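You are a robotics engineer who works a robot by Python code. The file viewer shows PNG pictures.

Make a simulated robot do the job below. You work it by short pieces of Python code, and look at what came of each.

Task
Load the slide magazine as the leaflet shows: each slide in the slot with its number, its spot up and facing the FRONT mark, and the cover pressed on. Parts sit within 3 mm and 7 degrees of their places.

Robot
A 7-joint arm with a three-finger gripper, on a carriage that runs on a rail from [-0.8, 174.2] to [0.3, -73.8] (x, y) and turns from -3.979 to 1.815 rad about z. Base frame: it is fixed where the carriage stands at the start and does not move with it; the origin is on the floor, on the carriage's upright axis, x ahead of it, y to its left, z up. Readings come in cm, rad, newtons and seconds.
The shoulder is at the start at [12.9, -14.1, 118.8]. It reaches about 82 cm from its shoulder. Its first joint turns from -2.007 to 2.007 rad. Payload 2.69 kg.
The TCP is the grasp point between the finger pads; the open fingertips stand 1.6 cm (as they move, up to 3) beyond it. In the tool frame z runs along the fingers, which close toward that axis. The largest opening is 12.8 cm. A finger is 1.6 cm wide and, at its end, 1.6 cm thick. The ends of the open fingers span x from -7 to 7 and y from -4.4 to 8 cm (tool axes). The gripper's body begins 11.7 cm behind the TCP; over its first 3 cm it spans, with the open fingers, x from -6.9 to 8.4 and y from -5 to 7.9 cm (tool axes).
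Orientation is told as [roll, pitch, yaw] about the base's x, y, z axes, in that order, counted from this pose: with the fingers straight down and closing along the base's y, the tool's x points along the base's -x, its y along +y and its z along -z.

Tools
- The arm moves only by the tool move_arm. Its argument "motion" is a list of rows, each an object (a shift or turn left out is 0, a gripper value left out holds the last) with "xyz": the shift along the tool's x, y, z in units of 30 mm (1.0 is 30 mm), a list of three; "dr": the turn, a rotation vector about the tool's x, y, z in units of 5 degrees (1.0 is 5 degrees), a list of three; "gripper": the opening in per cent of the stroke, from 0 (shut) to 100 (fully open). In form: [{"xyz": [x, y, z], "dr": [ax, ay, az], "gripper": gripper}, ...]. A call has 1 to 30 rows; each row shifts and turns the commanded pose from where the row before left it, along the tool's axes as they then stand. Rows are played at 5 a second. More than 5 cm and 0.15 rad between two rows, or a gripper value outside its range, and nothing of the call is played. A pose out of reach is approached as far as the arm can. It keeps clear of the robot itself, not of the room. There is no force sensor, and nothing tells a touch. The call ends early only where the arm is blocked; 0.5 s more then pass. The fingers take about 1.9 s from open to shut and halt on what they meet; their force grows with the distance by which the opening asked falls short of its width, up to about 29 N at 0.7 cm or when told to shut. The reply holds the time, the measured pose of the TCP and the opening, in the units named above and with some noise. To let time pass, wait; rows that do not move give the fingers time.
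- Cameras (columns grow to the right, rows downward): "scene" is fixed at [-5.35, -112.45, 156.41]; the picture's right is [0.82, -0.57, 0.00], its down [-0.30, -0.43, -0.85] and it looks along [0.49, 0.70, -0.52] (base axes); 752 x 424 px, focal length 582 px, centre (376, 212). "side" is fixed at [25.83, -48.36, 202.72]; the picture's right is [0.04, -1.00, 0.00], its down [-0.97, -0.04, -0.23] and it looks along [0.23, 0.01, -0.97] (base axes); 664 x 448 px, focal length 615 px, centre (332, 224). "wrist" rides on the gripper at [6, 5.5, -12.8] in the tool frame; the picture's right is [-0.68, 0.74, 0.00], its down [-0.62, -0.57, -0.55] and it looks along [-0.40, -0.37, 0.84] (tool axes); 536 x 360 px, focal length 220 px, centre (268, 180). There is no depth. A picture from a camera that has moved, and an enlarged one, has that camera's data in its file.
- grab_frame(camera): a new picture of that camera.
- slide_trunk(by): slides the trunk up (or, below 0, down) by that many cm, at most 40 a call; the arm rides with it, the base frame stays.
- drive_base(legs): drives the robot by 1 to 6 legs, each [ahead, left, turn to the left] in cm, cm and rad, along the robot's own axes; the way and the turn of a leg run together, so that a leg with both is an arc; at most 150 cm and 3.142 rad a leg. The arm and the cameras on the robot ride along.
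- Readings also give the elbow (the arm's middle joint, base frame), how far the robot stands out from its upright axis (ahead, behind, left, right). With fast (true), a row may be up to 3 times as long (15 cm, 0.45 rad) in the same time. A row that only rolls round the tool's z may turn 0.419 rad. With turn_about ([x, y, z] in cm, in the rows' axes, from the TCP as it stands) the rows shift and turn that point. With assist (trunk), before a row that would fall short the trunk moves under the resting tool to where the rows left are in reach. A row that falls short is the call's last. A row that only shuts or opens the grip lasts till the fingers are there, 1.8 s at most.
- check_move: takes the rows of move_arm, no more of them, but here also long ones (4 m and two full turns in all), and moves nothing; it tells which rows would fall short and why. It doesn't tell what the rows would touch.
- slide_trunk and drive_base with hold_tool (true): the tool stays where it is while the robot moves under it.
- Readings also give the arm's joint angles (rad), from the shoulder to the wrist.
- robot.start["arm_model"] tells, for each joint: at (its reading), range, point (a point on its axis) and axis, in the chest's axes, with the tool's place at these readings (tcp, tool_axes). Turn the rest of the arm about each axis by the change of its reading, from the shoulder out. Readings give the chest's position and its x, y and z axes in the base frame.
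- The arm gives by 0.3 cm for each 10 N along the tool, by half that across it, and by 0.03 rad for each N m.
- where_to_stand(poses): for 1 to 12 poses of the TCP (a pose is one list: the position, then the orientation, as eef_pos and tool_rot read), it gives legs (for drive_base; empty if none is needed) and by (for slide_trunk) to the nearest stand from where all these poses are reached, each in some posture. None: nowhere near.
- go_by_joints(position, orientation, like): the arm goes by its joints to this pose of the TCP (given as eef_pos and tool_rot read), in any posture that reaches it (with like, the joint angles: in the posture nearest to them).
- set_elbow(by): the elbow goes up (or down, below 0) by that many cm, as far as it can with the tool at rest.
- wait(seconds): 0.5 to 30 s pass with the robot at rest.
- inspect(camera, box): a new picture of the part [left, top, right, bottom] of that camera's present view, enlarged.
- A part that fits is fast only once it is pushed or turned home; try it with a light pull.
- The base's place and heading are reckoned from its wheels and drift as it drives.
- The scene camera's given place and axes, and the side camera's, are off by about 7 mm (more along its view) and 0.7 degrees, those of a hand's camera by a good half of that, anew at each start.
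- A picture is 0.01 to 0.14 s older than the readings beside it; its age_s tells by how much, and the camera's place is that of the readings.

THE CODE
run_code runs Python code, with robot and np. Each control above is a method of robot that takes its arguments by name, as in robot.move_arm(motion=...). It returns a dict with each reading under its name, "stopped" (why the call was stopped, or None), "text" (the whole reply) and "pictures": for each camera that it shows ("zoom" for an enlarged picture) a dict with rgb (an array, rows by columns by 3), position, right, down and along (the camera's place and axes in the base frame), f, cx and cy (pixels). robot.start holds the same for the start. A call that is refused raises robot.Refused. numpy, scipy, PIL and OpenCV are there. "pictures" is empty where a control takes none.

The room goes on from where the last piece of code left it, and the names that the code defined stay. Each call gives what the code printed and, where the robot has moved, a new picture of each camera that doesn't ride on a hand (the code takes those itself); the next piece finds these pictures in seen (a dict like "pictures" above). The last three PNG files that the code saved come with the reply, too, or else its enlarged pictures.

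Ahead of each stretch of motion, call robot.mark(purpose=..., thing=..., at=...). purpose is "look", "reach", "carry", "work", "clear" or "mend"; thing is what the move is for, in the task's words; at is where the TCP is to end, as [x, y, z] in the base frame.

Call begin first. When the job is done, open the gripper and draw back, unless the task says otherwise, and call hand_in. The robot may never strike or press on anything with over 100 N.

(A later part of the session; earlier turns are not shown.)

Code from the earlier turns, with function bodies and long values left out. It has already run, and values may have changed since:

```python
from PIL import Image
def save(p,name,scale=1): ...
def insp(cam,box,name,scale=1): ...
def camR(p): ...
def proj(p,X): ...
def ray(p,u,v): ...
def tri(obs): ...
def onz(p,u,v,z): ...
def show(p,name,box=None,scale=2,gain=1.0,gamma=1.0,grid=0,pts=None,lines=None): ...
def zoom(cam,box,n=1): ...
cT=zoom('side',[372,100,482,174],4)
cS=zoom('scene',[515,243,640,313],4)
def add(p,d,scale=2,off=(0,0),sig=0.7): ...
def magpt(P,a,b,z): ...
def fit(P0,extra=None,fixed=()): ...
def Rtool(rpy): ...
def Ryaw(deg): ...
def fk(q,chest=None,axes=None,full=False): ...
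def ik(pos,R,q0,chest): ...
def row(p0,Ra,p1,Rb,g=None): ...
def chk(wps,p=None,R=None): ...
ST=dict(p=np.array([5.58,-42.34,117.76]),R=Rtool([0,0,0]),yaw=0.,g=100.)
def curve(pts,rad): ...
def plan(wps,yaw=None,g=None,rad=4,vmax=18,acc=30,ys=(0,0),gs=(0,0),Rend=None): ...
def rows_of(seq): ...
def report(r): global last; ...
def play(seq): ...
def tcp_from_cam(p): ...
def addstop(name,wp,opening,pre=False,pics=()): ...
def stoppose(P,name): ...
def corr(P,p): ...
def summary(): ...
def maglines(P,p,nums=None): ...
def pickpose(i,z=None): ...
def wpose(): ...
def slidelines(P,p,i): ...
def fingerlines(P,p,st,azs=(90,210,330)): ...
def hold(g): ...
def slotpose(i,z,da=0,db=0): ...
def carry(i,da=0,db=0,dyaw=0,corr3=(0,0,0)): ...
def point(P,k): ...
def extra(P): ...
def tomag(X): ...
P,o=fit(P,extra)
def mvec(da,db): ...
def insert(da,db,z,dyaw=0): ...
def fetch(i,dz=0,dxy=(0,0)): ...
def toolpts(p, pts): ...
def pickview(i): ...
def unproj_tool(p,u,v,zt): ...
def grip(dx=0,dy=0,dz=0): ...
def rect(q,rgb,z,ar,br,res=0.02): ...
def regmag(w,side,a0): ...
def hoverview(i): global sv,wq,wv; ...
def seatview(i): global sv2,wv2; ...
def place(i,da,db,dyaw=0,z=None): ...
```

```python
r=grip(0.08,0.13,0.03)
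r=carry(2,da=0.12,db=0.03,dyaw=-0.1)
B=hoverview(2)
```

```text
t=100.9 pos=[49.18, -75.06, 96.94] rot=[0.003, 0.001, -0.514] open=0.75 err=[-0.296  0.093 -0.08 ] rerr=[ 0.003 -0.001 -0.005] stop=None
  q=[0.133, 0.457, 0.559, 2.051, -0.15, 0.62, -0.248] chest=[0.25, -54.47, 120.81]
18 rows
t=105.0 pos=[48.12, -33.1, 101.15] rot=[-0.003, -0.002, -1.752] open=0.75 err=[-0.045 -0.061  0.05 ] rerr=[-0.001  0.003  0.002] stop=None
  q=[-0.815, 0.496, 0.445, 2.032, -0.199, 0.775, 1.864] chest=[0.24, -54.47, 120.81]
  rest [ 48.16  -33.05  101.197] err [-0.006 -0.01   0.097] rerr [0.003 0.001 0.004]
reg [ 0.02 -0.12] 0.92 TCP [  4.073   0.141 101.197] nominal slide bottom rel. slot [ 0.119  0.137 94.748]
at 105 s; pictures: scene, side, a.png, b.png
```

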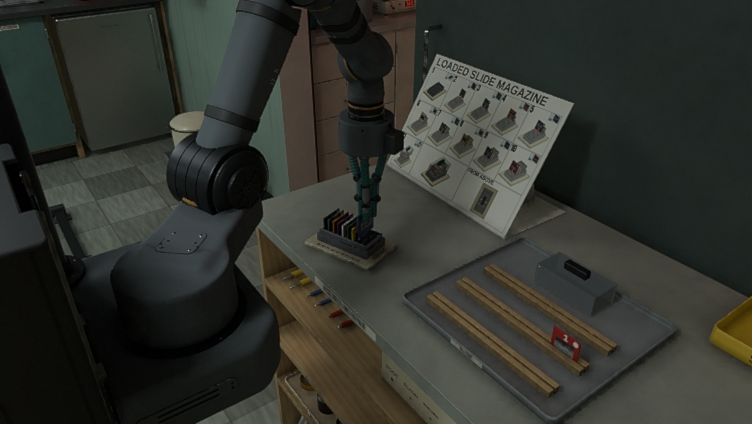

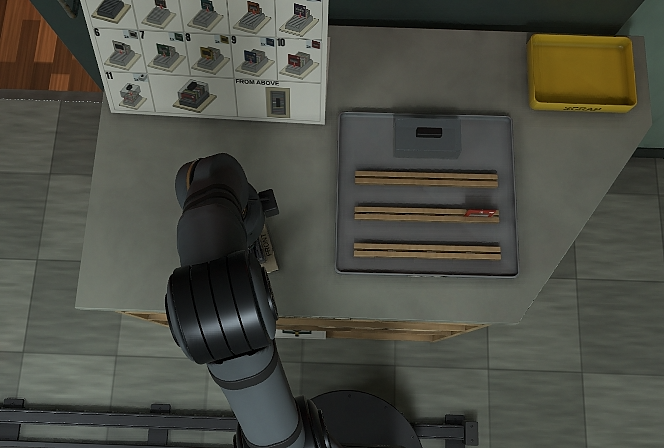

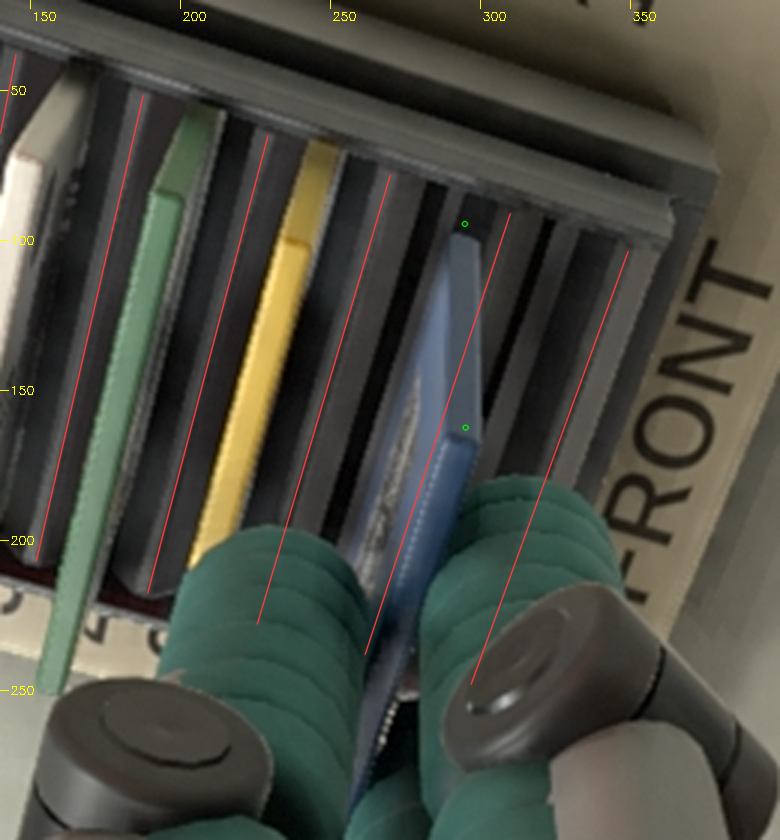

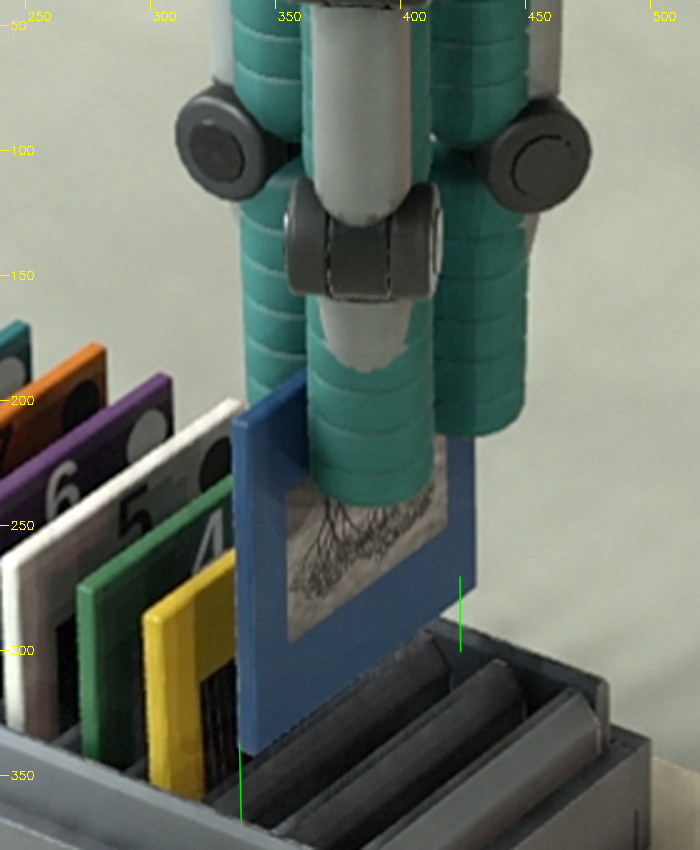

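```python
r=place(2,-0.12,-0.04,-0.1,z=99.33);seatview(2)
```

```text
t=106.4 pos=[48.13, -33.02, 99.51] rot=[0.002, 0.002, -1.759] open=0.71 err=[ 0.042 -0.08   0.18 ] rerr=[ 0.002 -0.002 -0.003] stop=None
  q=[-0.826, 0.508, 0.483, 2.056, -0.175, 0.696, 1.887] chest=[0.27, -54.44, 120.81]
t=107.2 pos=[48.04, -32.87, 99.25] rot=[0.002, 0.002, -1.759] open=1.64 err=[-0.048  0.07  -0.08 ] rerr=[ 0.002 -0.002 -0.003] stop=None
  q=[-0.827, 0.51, 0.483, 2.059, -0.173, 0.693, 1.888] chest=[0.26, -54.47, 120.81]
at 107 s; pictures: scene, side, a.png, b.png
```

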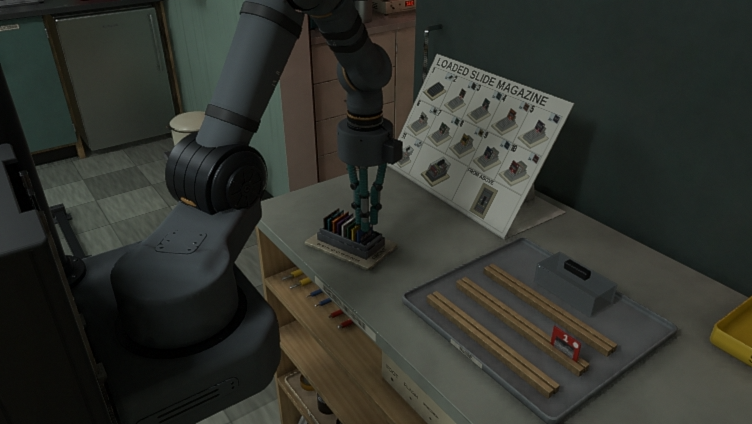

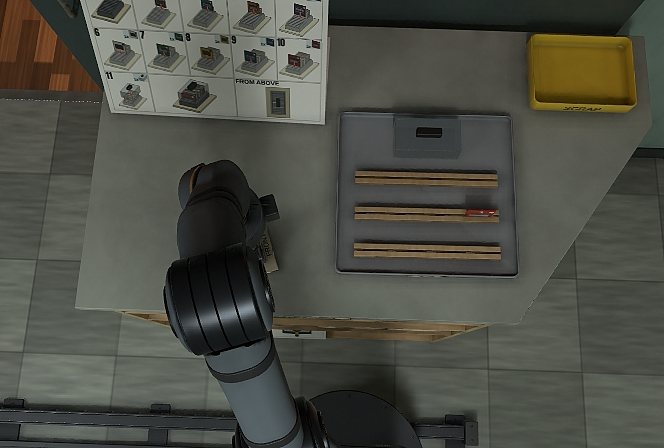

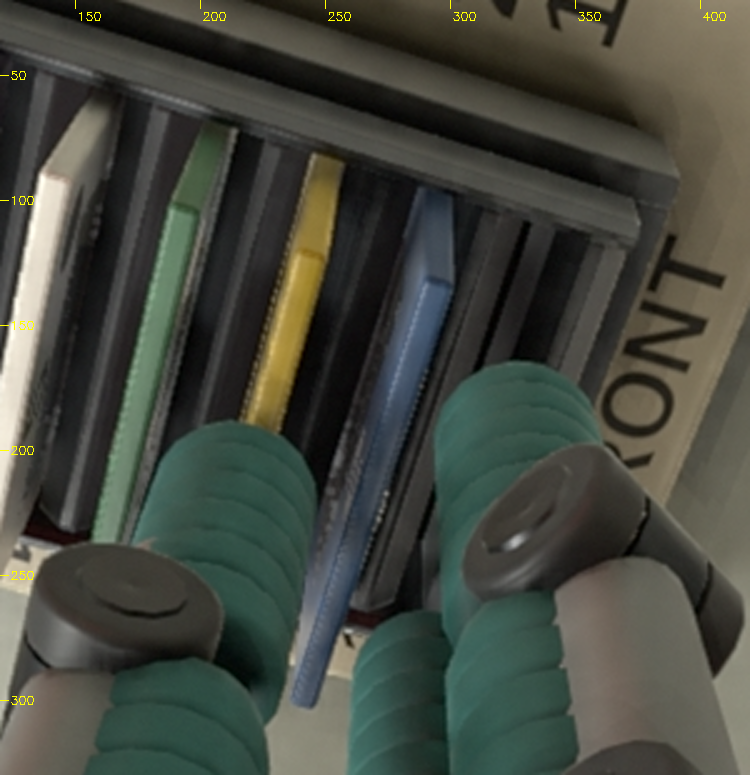

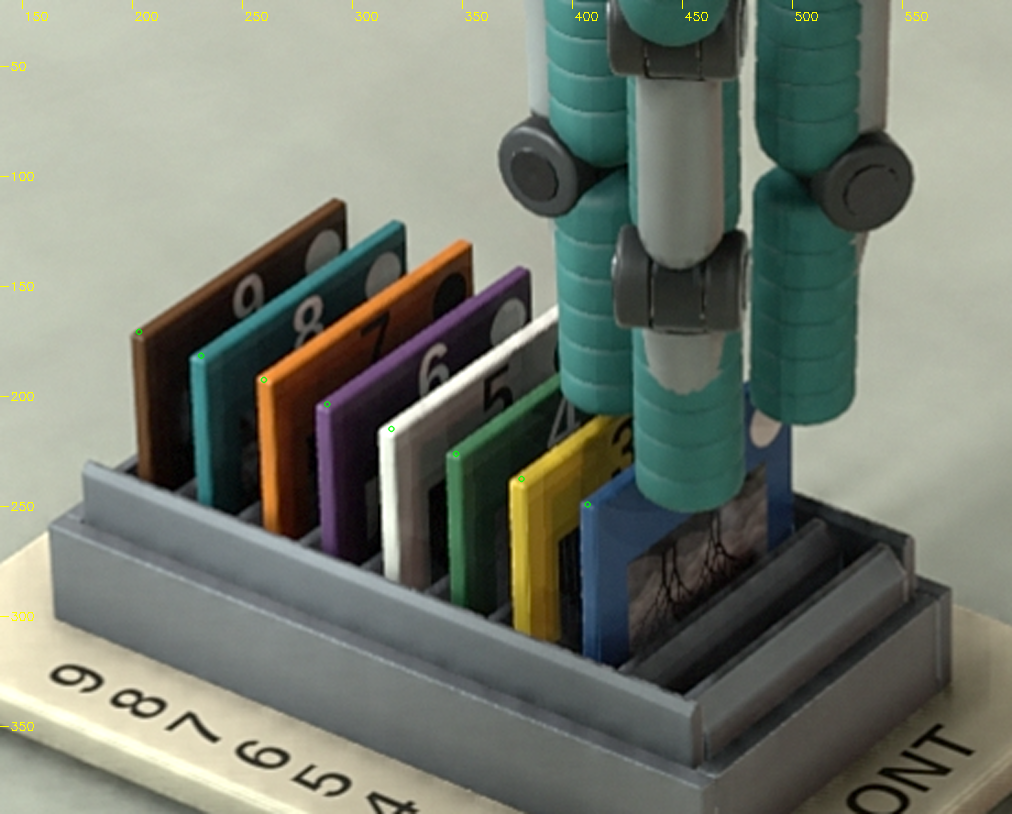

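```python
r=fetch(1,dz=0.08,dxy=(0.03,0));wp=pickview(1)
```

```text
18 rows
t=111.2 pos=[56.08, -75.03, 96.9] rot=[0.0, 0.001, -0.511] open=3.15 err=[-0.345  0.101 -0.11 ] rerr=[ 0.     0.001 -0.002] stop=None
  q=[0.136, 0.347, 0.707, 1.731, -0.215, 0.822, -0.192] chest=[0.24, -54.47, 120.81]
  rest [ 56.287 -75.256  96.862] err [-0.138 -0.126 -0.148] rerr [ 0.001  0.002 -0.003]
at 111 s; pictures: scene, side, a.png
```

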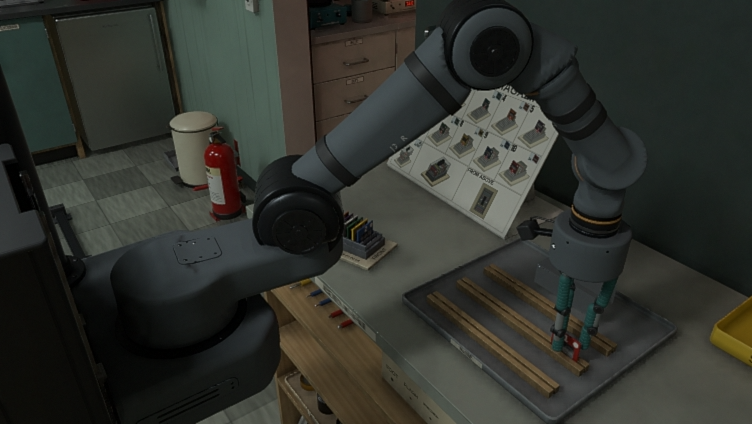

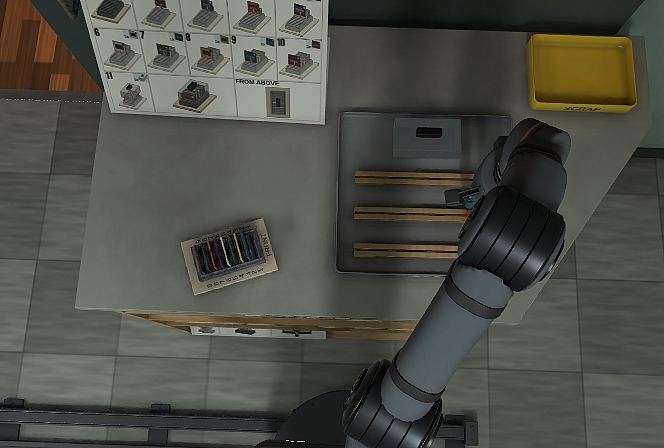

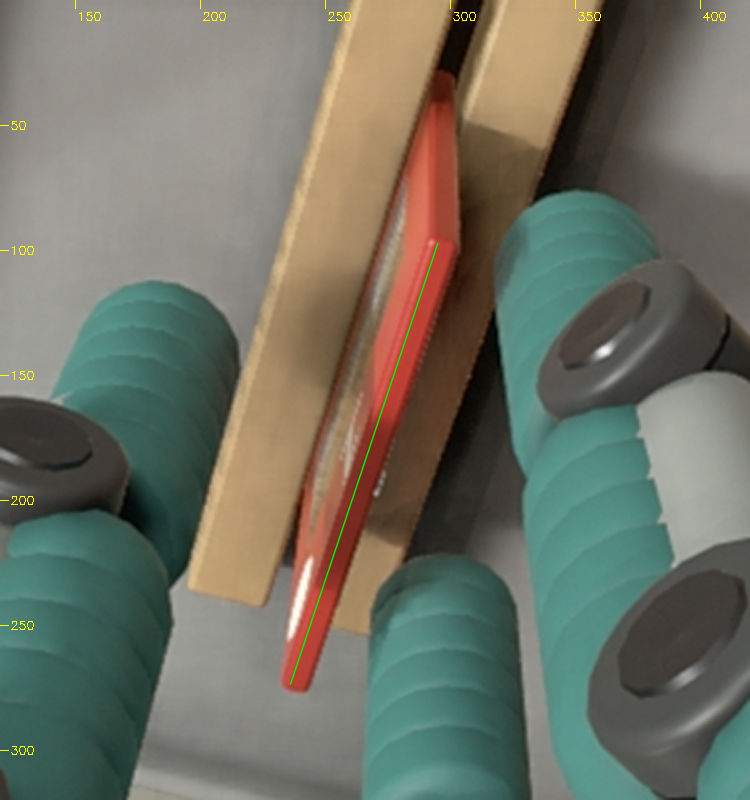

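```python
r=grip(0.05,0.03,0.06)
r=carry(1,da=0.2,db=0.06,dyaw=-0.05)
B=hoverview(1)
```

```text
t=112.6 pos=[56.11, -75.01, 96.94] rot=[0.0, 0.001, -0.513] open=0.76 err=[-0.365  0.091 -0.13 ] rerr=[ 0.     0.001 -0.004] stop=None
  q=[0.136, 0.347, 0.707, 1.73, -0.215, 0.824, -0.192] chest=[0.25, -54.47, 120.81]
23 rows
t=117.5 pos=[48.24, -33.51, 101.09] rot=[0.0, -0.007, 1.387] open=0.74 err=[-0.15   0.071 -0.01 ] rerr=[ 0.007 -0.001 -0.001] stop=None
  q=[-0.372, -0.143, 0.401, 2.103, -0.183, 0.735, -1.073] chest=[0.24, -54.42, 120.73]
  rest [ 48.295 -33.683 101.238] err [-0.094 -0.103  0.138] rerr [ 0.006 -0.003 -0.001]
reg [0.14 0.  ] 0.96 TCP [  4.596  -0.063 101.238] nominal slide bottom rel. slot [ 0.063 -0.034 94.787]
at 118 s; pictures: scene, side, a.png, b.png
```

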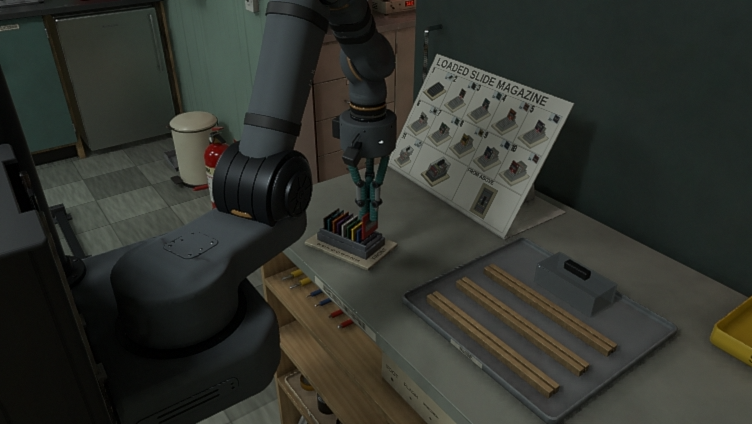

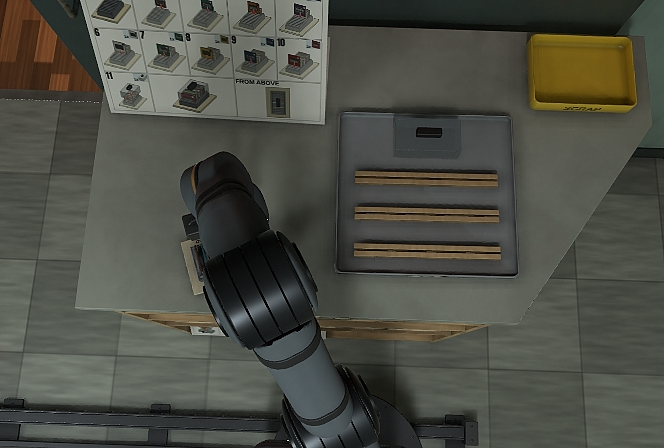

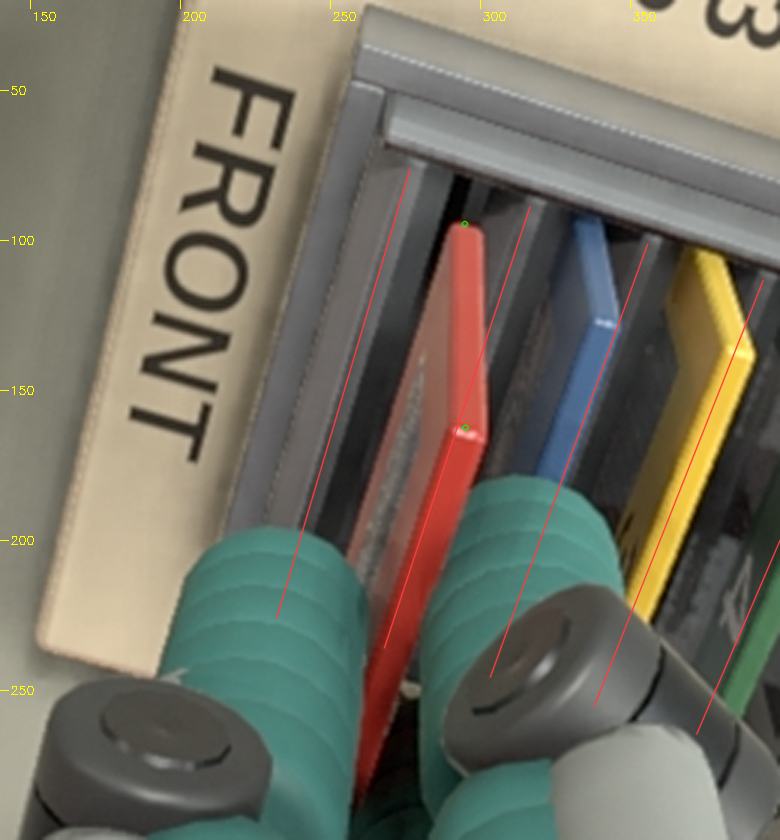

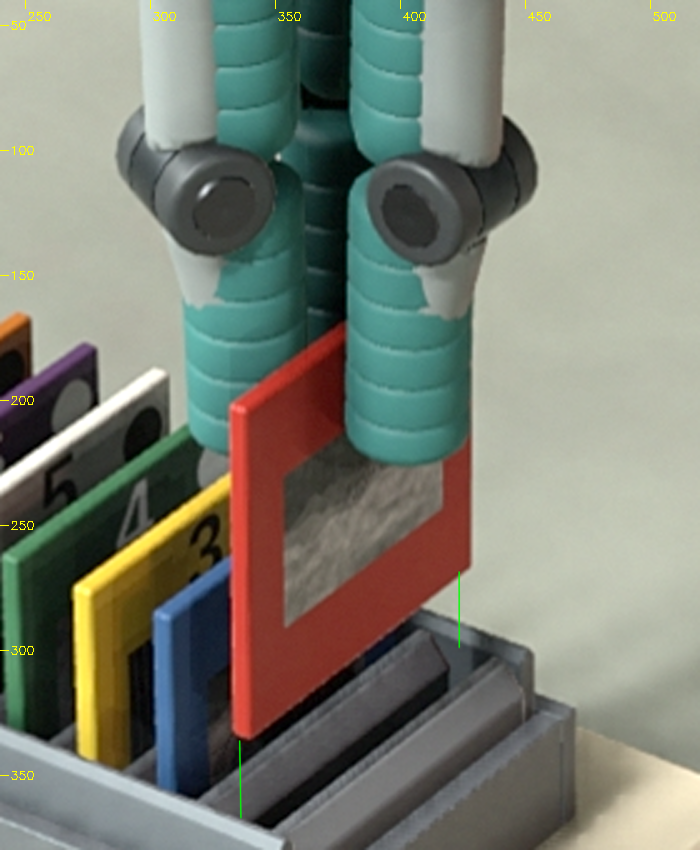

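```python
r=place(1,-0.04,0.02);seatview(1)
# knob of the cover: fit a box to the earlier enlargements
def boxlines(q,c,ang,ha,hb,z0,z1,col=(0,255,0)):
    ca,sa=np.cos(ang),np.sin(ang);V=lambda a,b,z:np.array([c[0]+a*ca-b*sa,c[1]+a*sa+b*ca,z]);L=[]
    cs=[(-ha,-hb),(ha,-hb),(ha,hb),(-ha,hb)]
    for k in range(4):
        a,b=cs[k];a2,b2=cs[(k+1)%4]
        L+=[(*proj(q,[V(a,b,z0),V(a2,b2,z0)]),col),(*proj(q,[V(a,b,z1),V(a2,b2,z1)]),col),(*proj(q,[V(a,b,z0),V(a,b,z1)]),col)]
    return L
KH,KA,KB=1.6,0.75,2.45
c=[P['cx'],P['cy']]
show(cS,'k1.png',box=[260,70,490,260],scale=3,gain=2.5,gamma=0.8,lines=boxlines(corr(P,cS),c,P['ca'],KA,KB,P['zCT'],P['zCT']+KH))
show(cT,'k2.png',box=[230,110,460,300],scale=3,gain=2.5,gamma=0.8,lines=boxlines(corr(P,cT),c,P['ca'],KA,KB,P['zCT'],P['zCT']+KH))
Image.fromarray(np.hstack([np.array(Image.open('k1.png')),np.array(Image.open('k2.png'))])).save('c.png')
import os;os.remove('k1.png');os.remove('k2.png')
print({k:round(float(P[k]),3) for k in ['cx','cy','ca','zCT','zCB','Ca','Cb','La','Lb','zL','Wa','Wb','zW']})
```

```text
t=118.8 pos=[48.2, -33.56, 99.31] rot=[0.0, -0.007, 1.387] open=0.74 err=[-0.195 -0.024  0.03 ] rerr=[ 0.007 -0.001 -0.001] stop=None
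  q=[-0.372, -0.143, 0.452, 2.124, -0.159, 0.651, -1.052] chest=[0.25, -54.4, 120.72]
t=119.6 pos=[48.21, -33.55, 99.31] rot=[0.004, 0.001, 1.388] open=1.65 err=[-0.185 -0.014  0.03 ] rerr=[-0.     0.004  0.   ] stop=None
  q=[-0.375, -0.141, 0.457, 2.114, -0.171, 0.667, -1.049] chest=[0.25, -54.41, 120.72]
{'cx': 70.765, 'cy': -65.426, 'ca': 0.013, 'zCT': 94.68, 'zCB': 90.533, 'Ca': 3.2, 'Cb': 6.164, 'La': 6.183, 'Lb': 3.23, 'zL': 92.713, 'Wa': 5.758, 'Wb': 2.739, 'zW': 93.763}
at 120 s; pictures: scene, side, a.png, b.png, c.png
```

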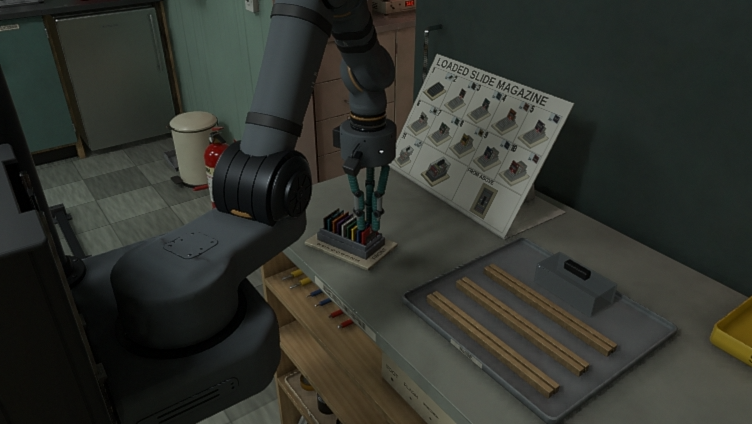

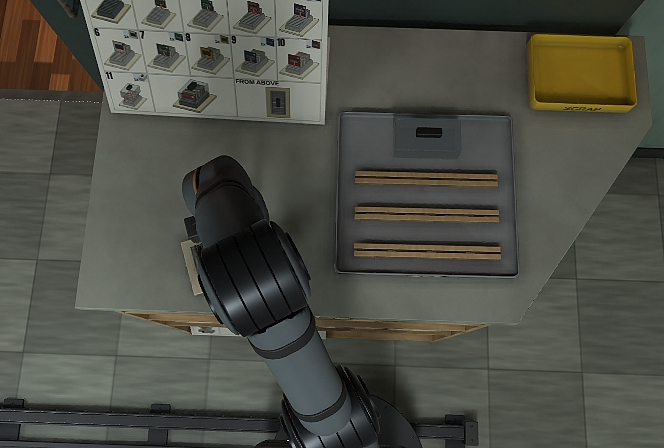

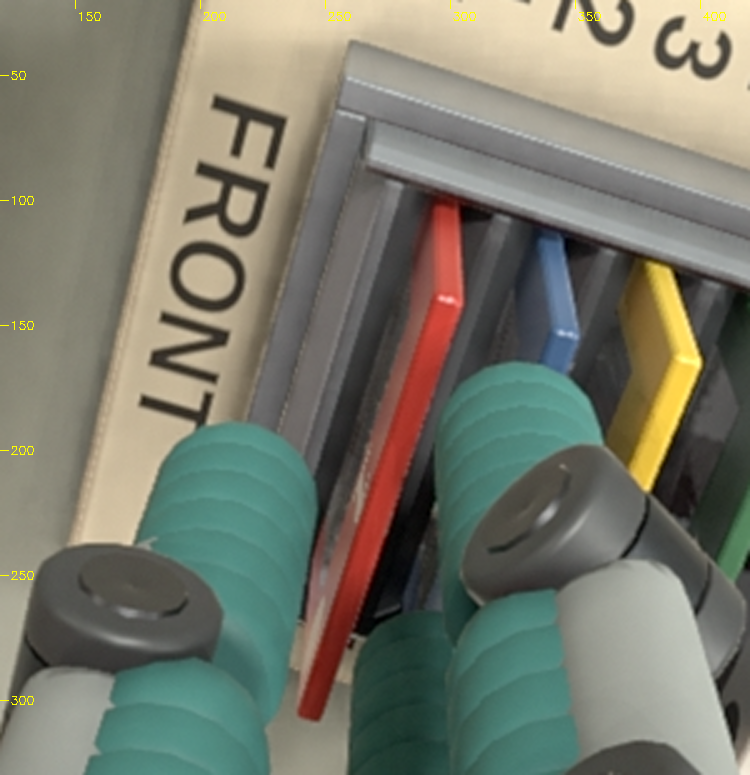

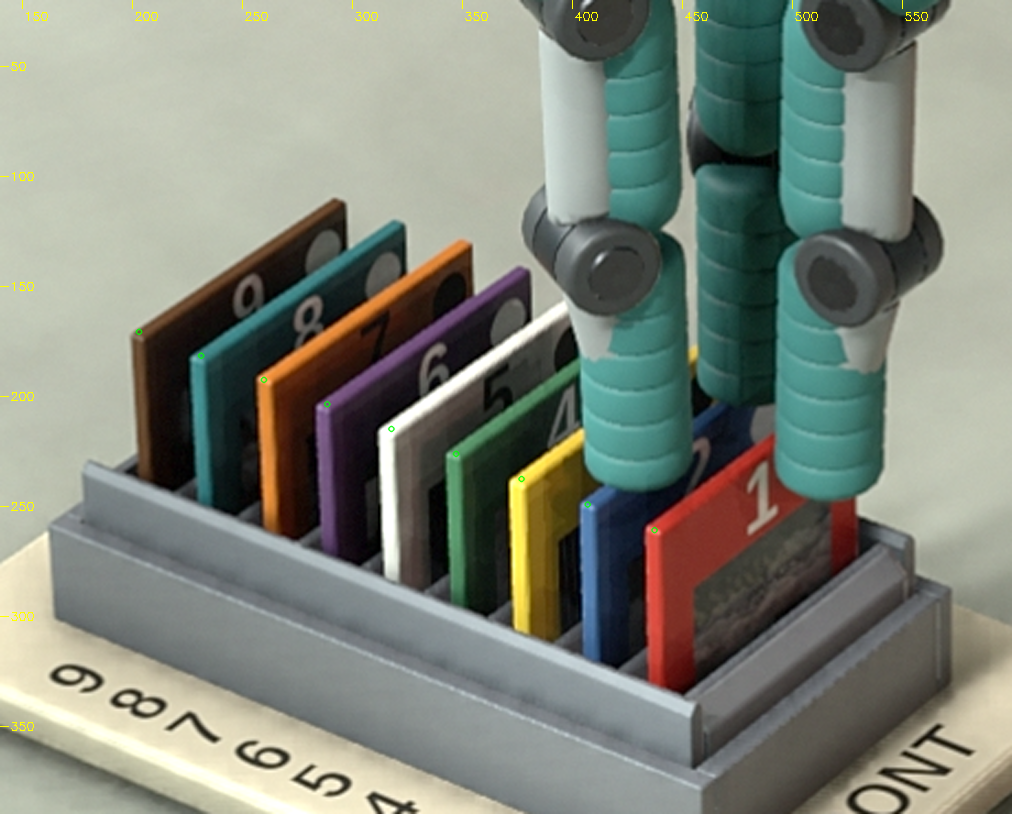

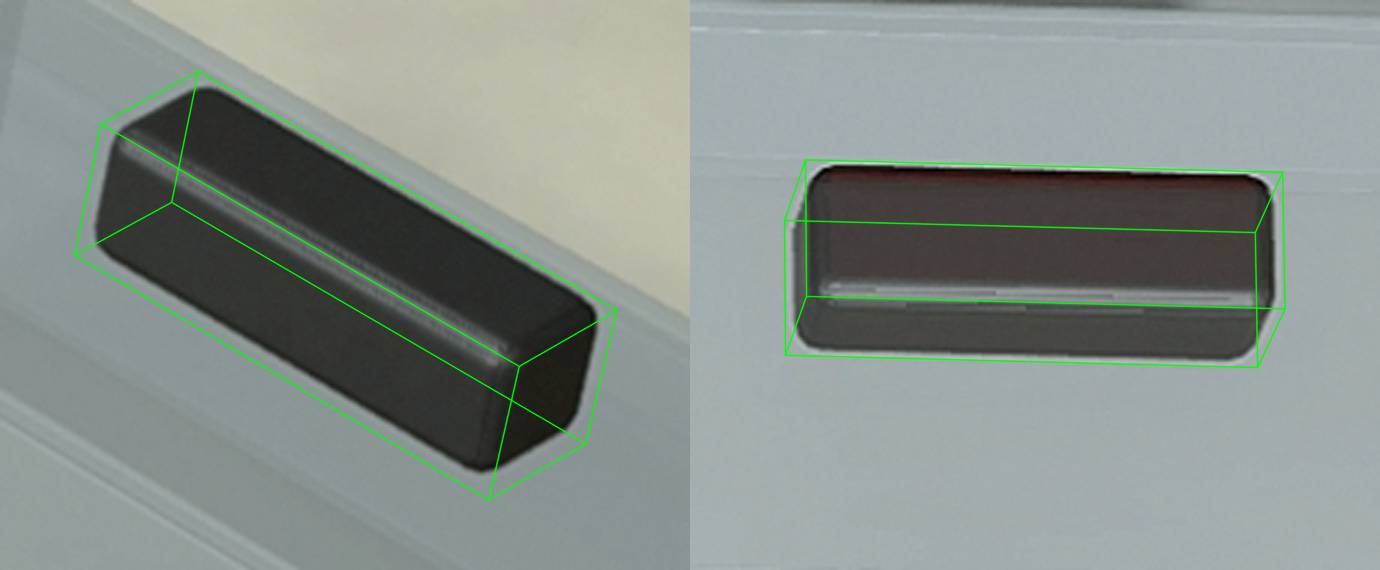

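```python
n=np.array([np.cos(P['ca']),np.sin(P['ca']),0]);tp=np.array([P['cx'],P['cy'],97.9])+0.5*n+[0.03,0,0];ty=-30+np.degrees(P['ca']);p=ST['p']
seq=plan([[p[0],p[1],102.4],[tp[0],tp[1],102.4],tp],yaw=ty,g=33,rad=[(2.4,5),(5,2.2)],vmax=20,acc=26,ys=(1.5,8),gs=(1.5,15))
c=robot.check_move(motion=rows_of(seq));print(len(seq),c['text'])
if 'every row' in c['text']:
    robot.mark(purpose='reach',thing='cover',at=tp.tolist())
    r=play(seq);wpose()
    wM=zoom('wrist',[150,20,390,300],4);sM=zoom('scene',[515,235,640,305],4)
    addstop('M',wM,r['opening'],False,[wM])
    cc=[P['cx'],P['cy']];q=corr(P,wM)
    show(wM,'a.png',box=[100,0,440,360],scale=3,gain=1.6,gamma=0.8,grid=50,lines=boxlines(q,cc,P['ca'],0.7,2.4,P['zCT'],P['zCT']+1.6)+boxlines(q,cc,P['ca'],P['Ca'],P['Cb'],P['zCB'],P['zCT'],(255,255,0)))
    show(sM,'b.png',scale=2,gain=2.2,gamma=0.8,grid=50,lines=fingerlines(P,sM,'M'))
```

```text
22 every row is in reach
t=124.5 pos=[71.22, -65.39, 97.93] rot=[-0.004, 0.002, -0.505] open=4.2 err=[-0.075  0.029  0.03 ] rerr=[-0.003  0.004  0.005] stop=None
  q=[0.049, 0.143, 1.101, 0.82, -0.419, 1.449, -0.108] chest=[0.25, -54.42, 120.73]
  rest [ 71.257 -65.452  98.056] err [-0.038 -0.033  0.156] rerr [-0.002  0.004  0.005]
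at 124 s; pictures: scene, side, a.png, b.png
```

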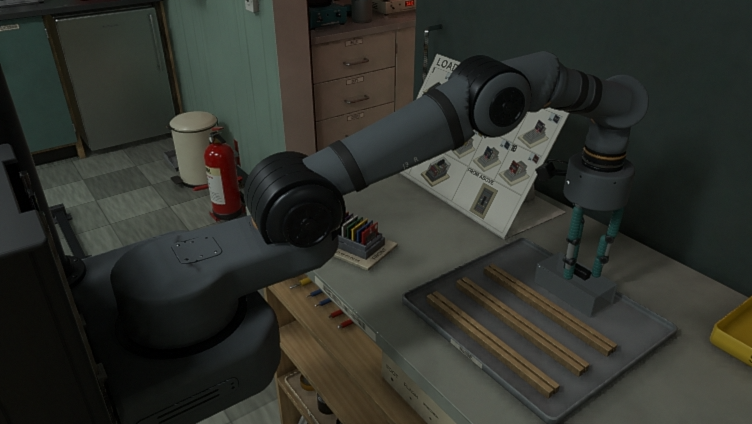

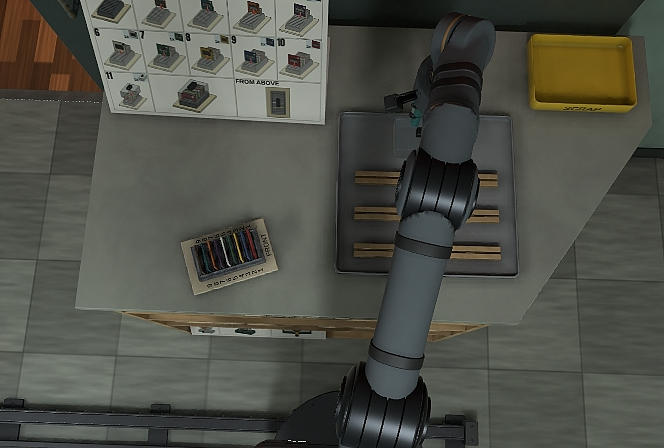

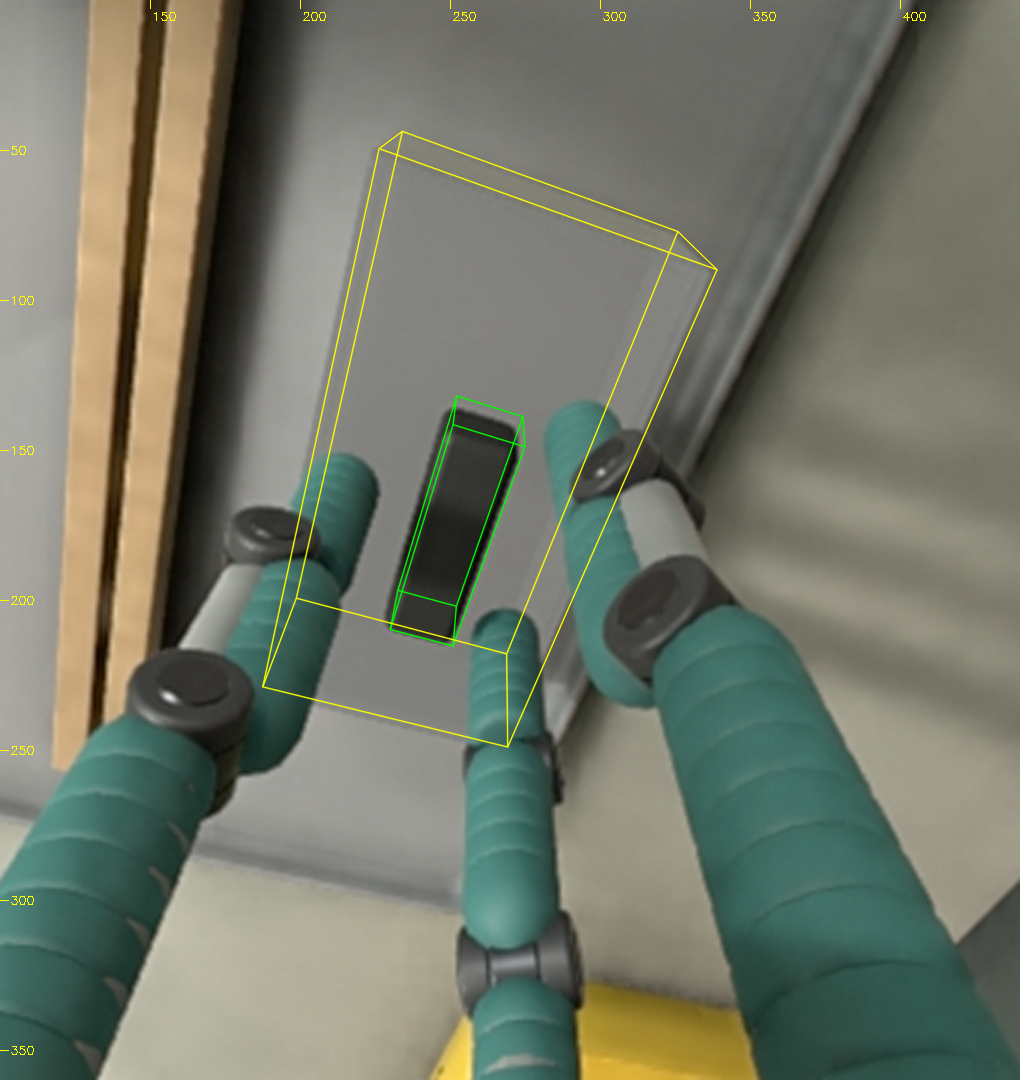

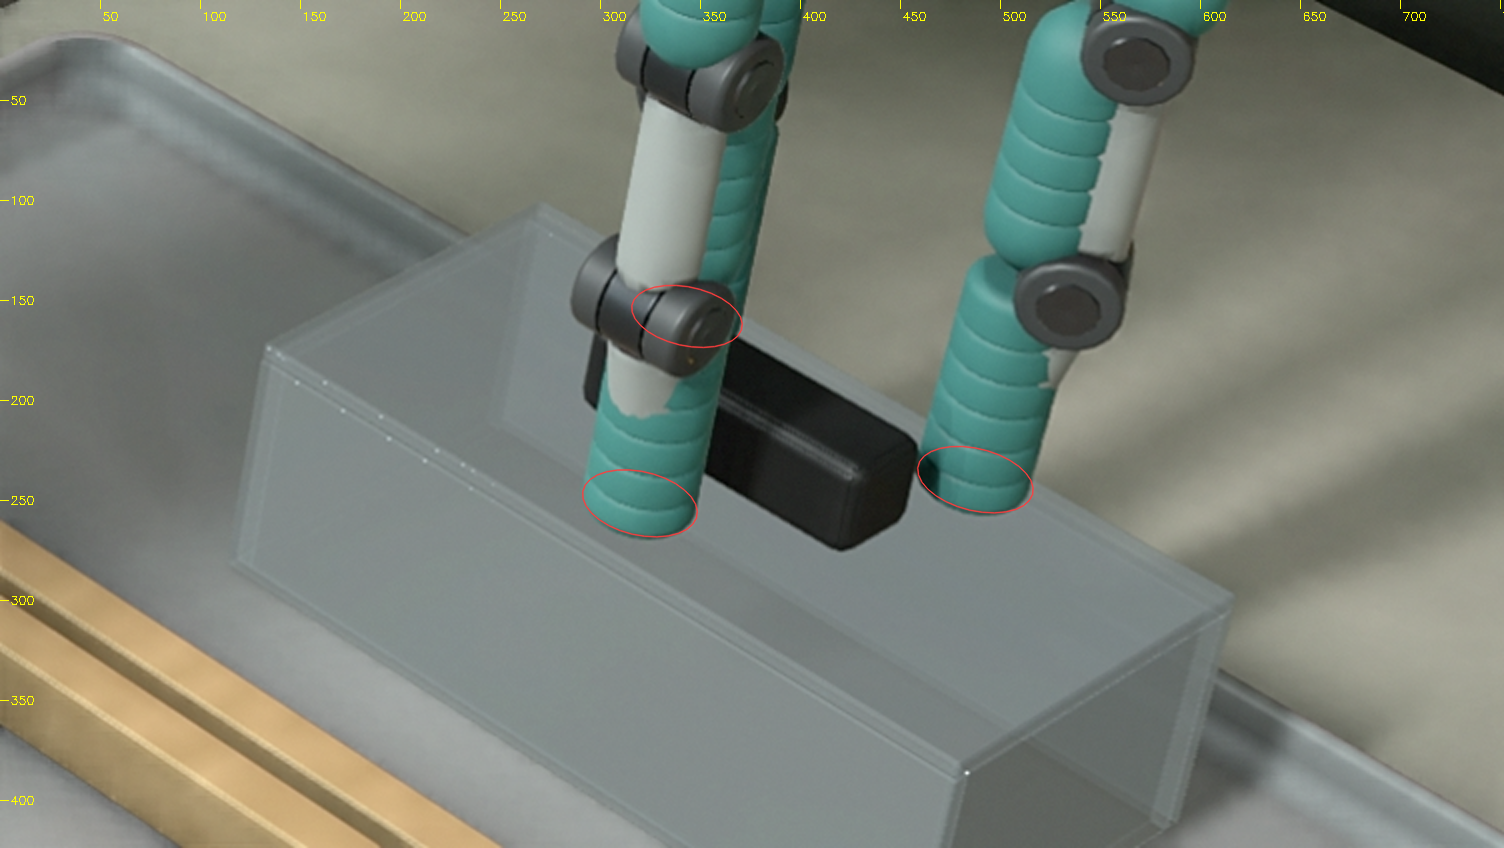

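```python
p=ST['p']+[-0.04,0,-0.15];R,y=ST['R'],ST['yaw']-0.2;R=Ryaw(y)
r=play([(p,R,y,26),(p,R,y,19),(p,R,y,0),(p,R,y,0)])
wpose();wN=zoom('wrist',[150,20,390,300],4);sN=zoom('scene',[515,235,640,305],4)
if 1.9<r['opening']<2.7:
    tp=magpt(P,0.1,0.5+0.05,104.0);ty=np.degrees(P['ma'])+60;p=ST['p']
    seq=plan([[p[0],p[1],101.3],[p[0]-7,p[1]+9,105.6],[tp[0],tp[1],105.6],tp],yaw=ty,rad=[(2,3),(5,5),(4,1.4)],vmax=16,acc=20,ys=(3,6))
    c=robot.check_move(motion=rows_of(seq));print(len(seq),c['text'])
    if 'every row' in c['text']:
        robot.mark(purpose='carry',thing='cover',at=[float(tp[0]),float(tp[1]),100.0])
        r=play(seq);wpose()
        wO=zoom('wrist',[130,0,410,300],4);sO=zoom('scene',[290,180,415,262],4)
        show(wO,'a.png',box=[90,0,450,360],scale=3,gain=1.6,gamma=0.8,grid=50)
        show(sO,'b.png',box=[130,0,630,424],scale=2.5,gain=2.4,gamma=0.8,grid=50)
```

```text
t=126.2 pos=[71.15, -65.36, 97.56] rot=[-0.001, 0.001, -0.515] open=2.56 err=[-0.105  0.059 -0.19 ] rerr=[-0.     0.001 -0.001] stop=None
  q=[0.047, 0.148, 1.1, 0.833, -0.414, 1.436, -0.099] chest=[0.25, -54.41, 120.72]
  rest [ 71.188 -65.404  97.795] err [-0.066  0.015  0.045] rerr [ 0.001  0.002 -0.001]
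20 every row is in reach
t=130.6 pos=[47.26, -29.08, 103.99] rot=[0.0, 0.004, -0.179] open=2.56 err=[-0.06  0.03 -0.01] rerr=[0.001 0.004 0.003] stop=None
  q=[-0.679, 0.18, 0.379, 1.99, -0.23, 0.904, 0.429] chest=[0.23, -54.52, 120.87]
  rest [ 47.266 -29.166 104.004] err [-0.054 -0.056  0.004] rerr [0.005 0.007 0.002]
at 131 s; pictures: scene, side, a.png, b.png
```

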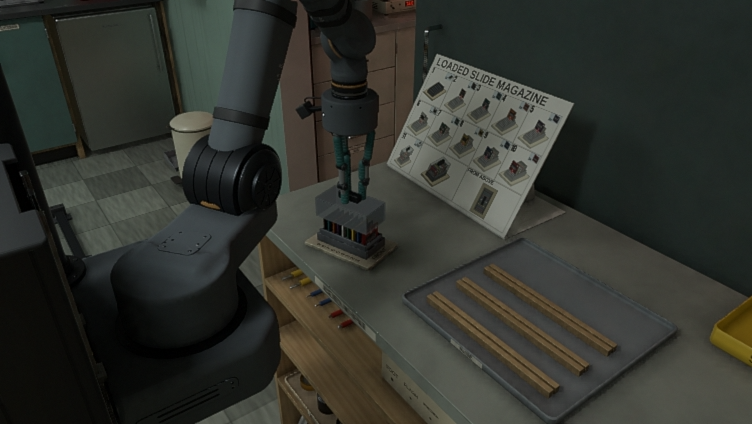

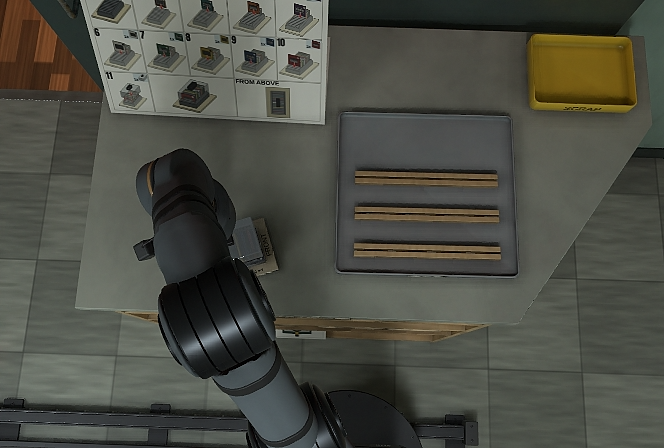

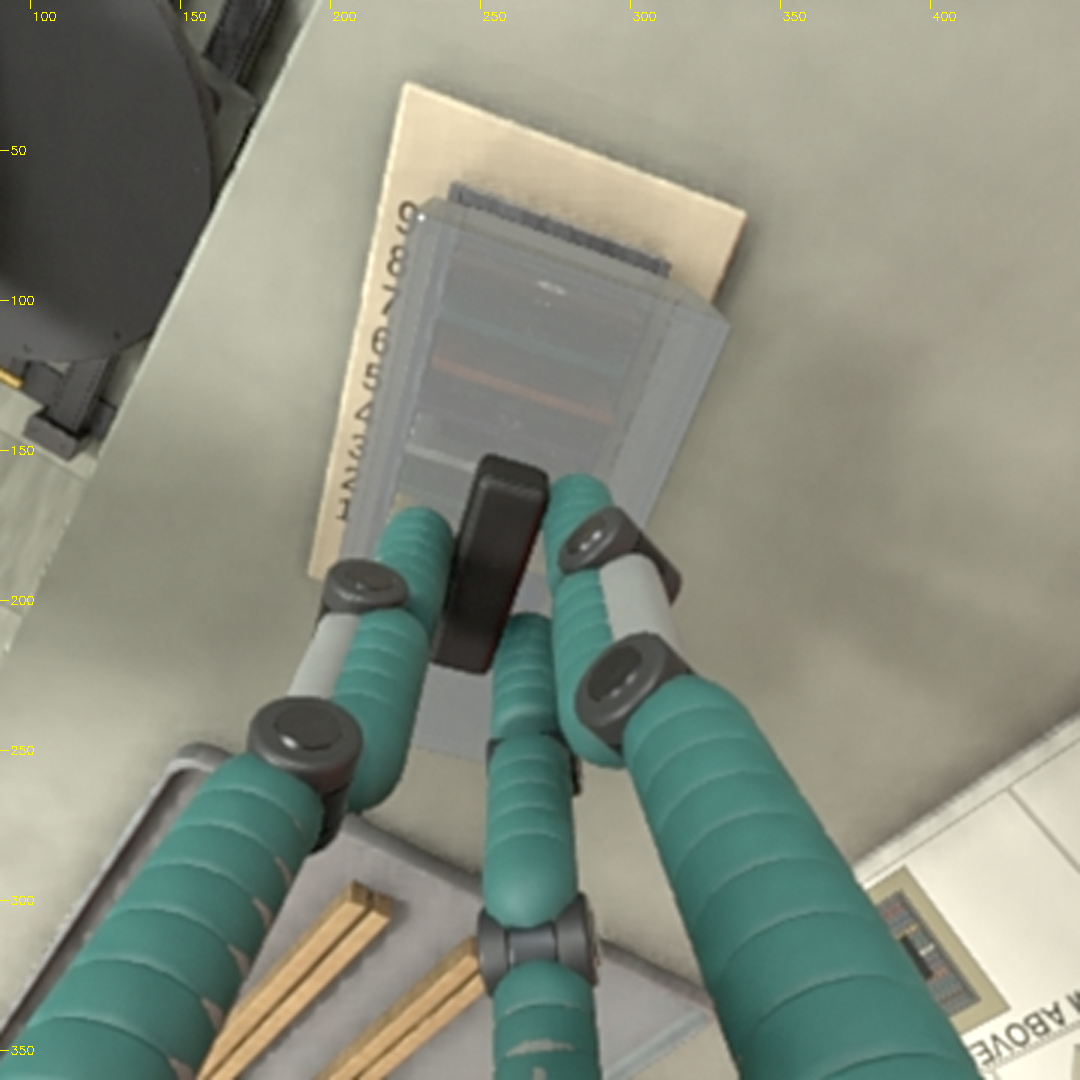

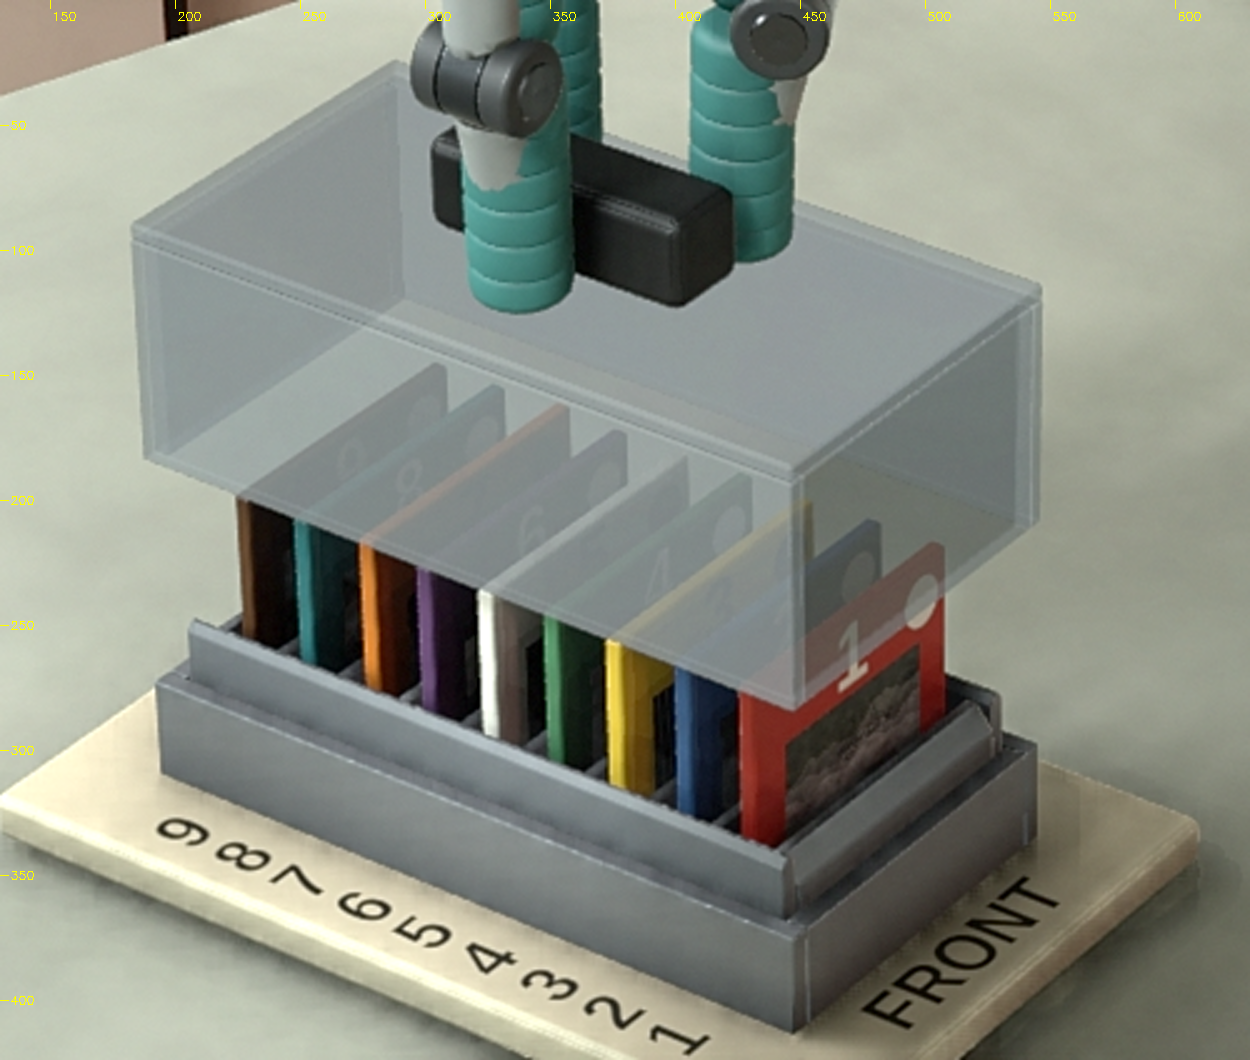

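```python
wO2=zoom('wrist',[210,10,360,130],4);tO=zoom('side',[205,205,300,285],4)
show(wO2,'a.png',box=[40,0,500,360],scale=3,gain=1.5,gamma=0.9,grid=50)
show(tO,'b.png',box=[150,0,560,448],scale=2.5,gain=2,gamma=0.8,grid=50)
```

```text
at 131 s; pictures: a.png, b.png
```

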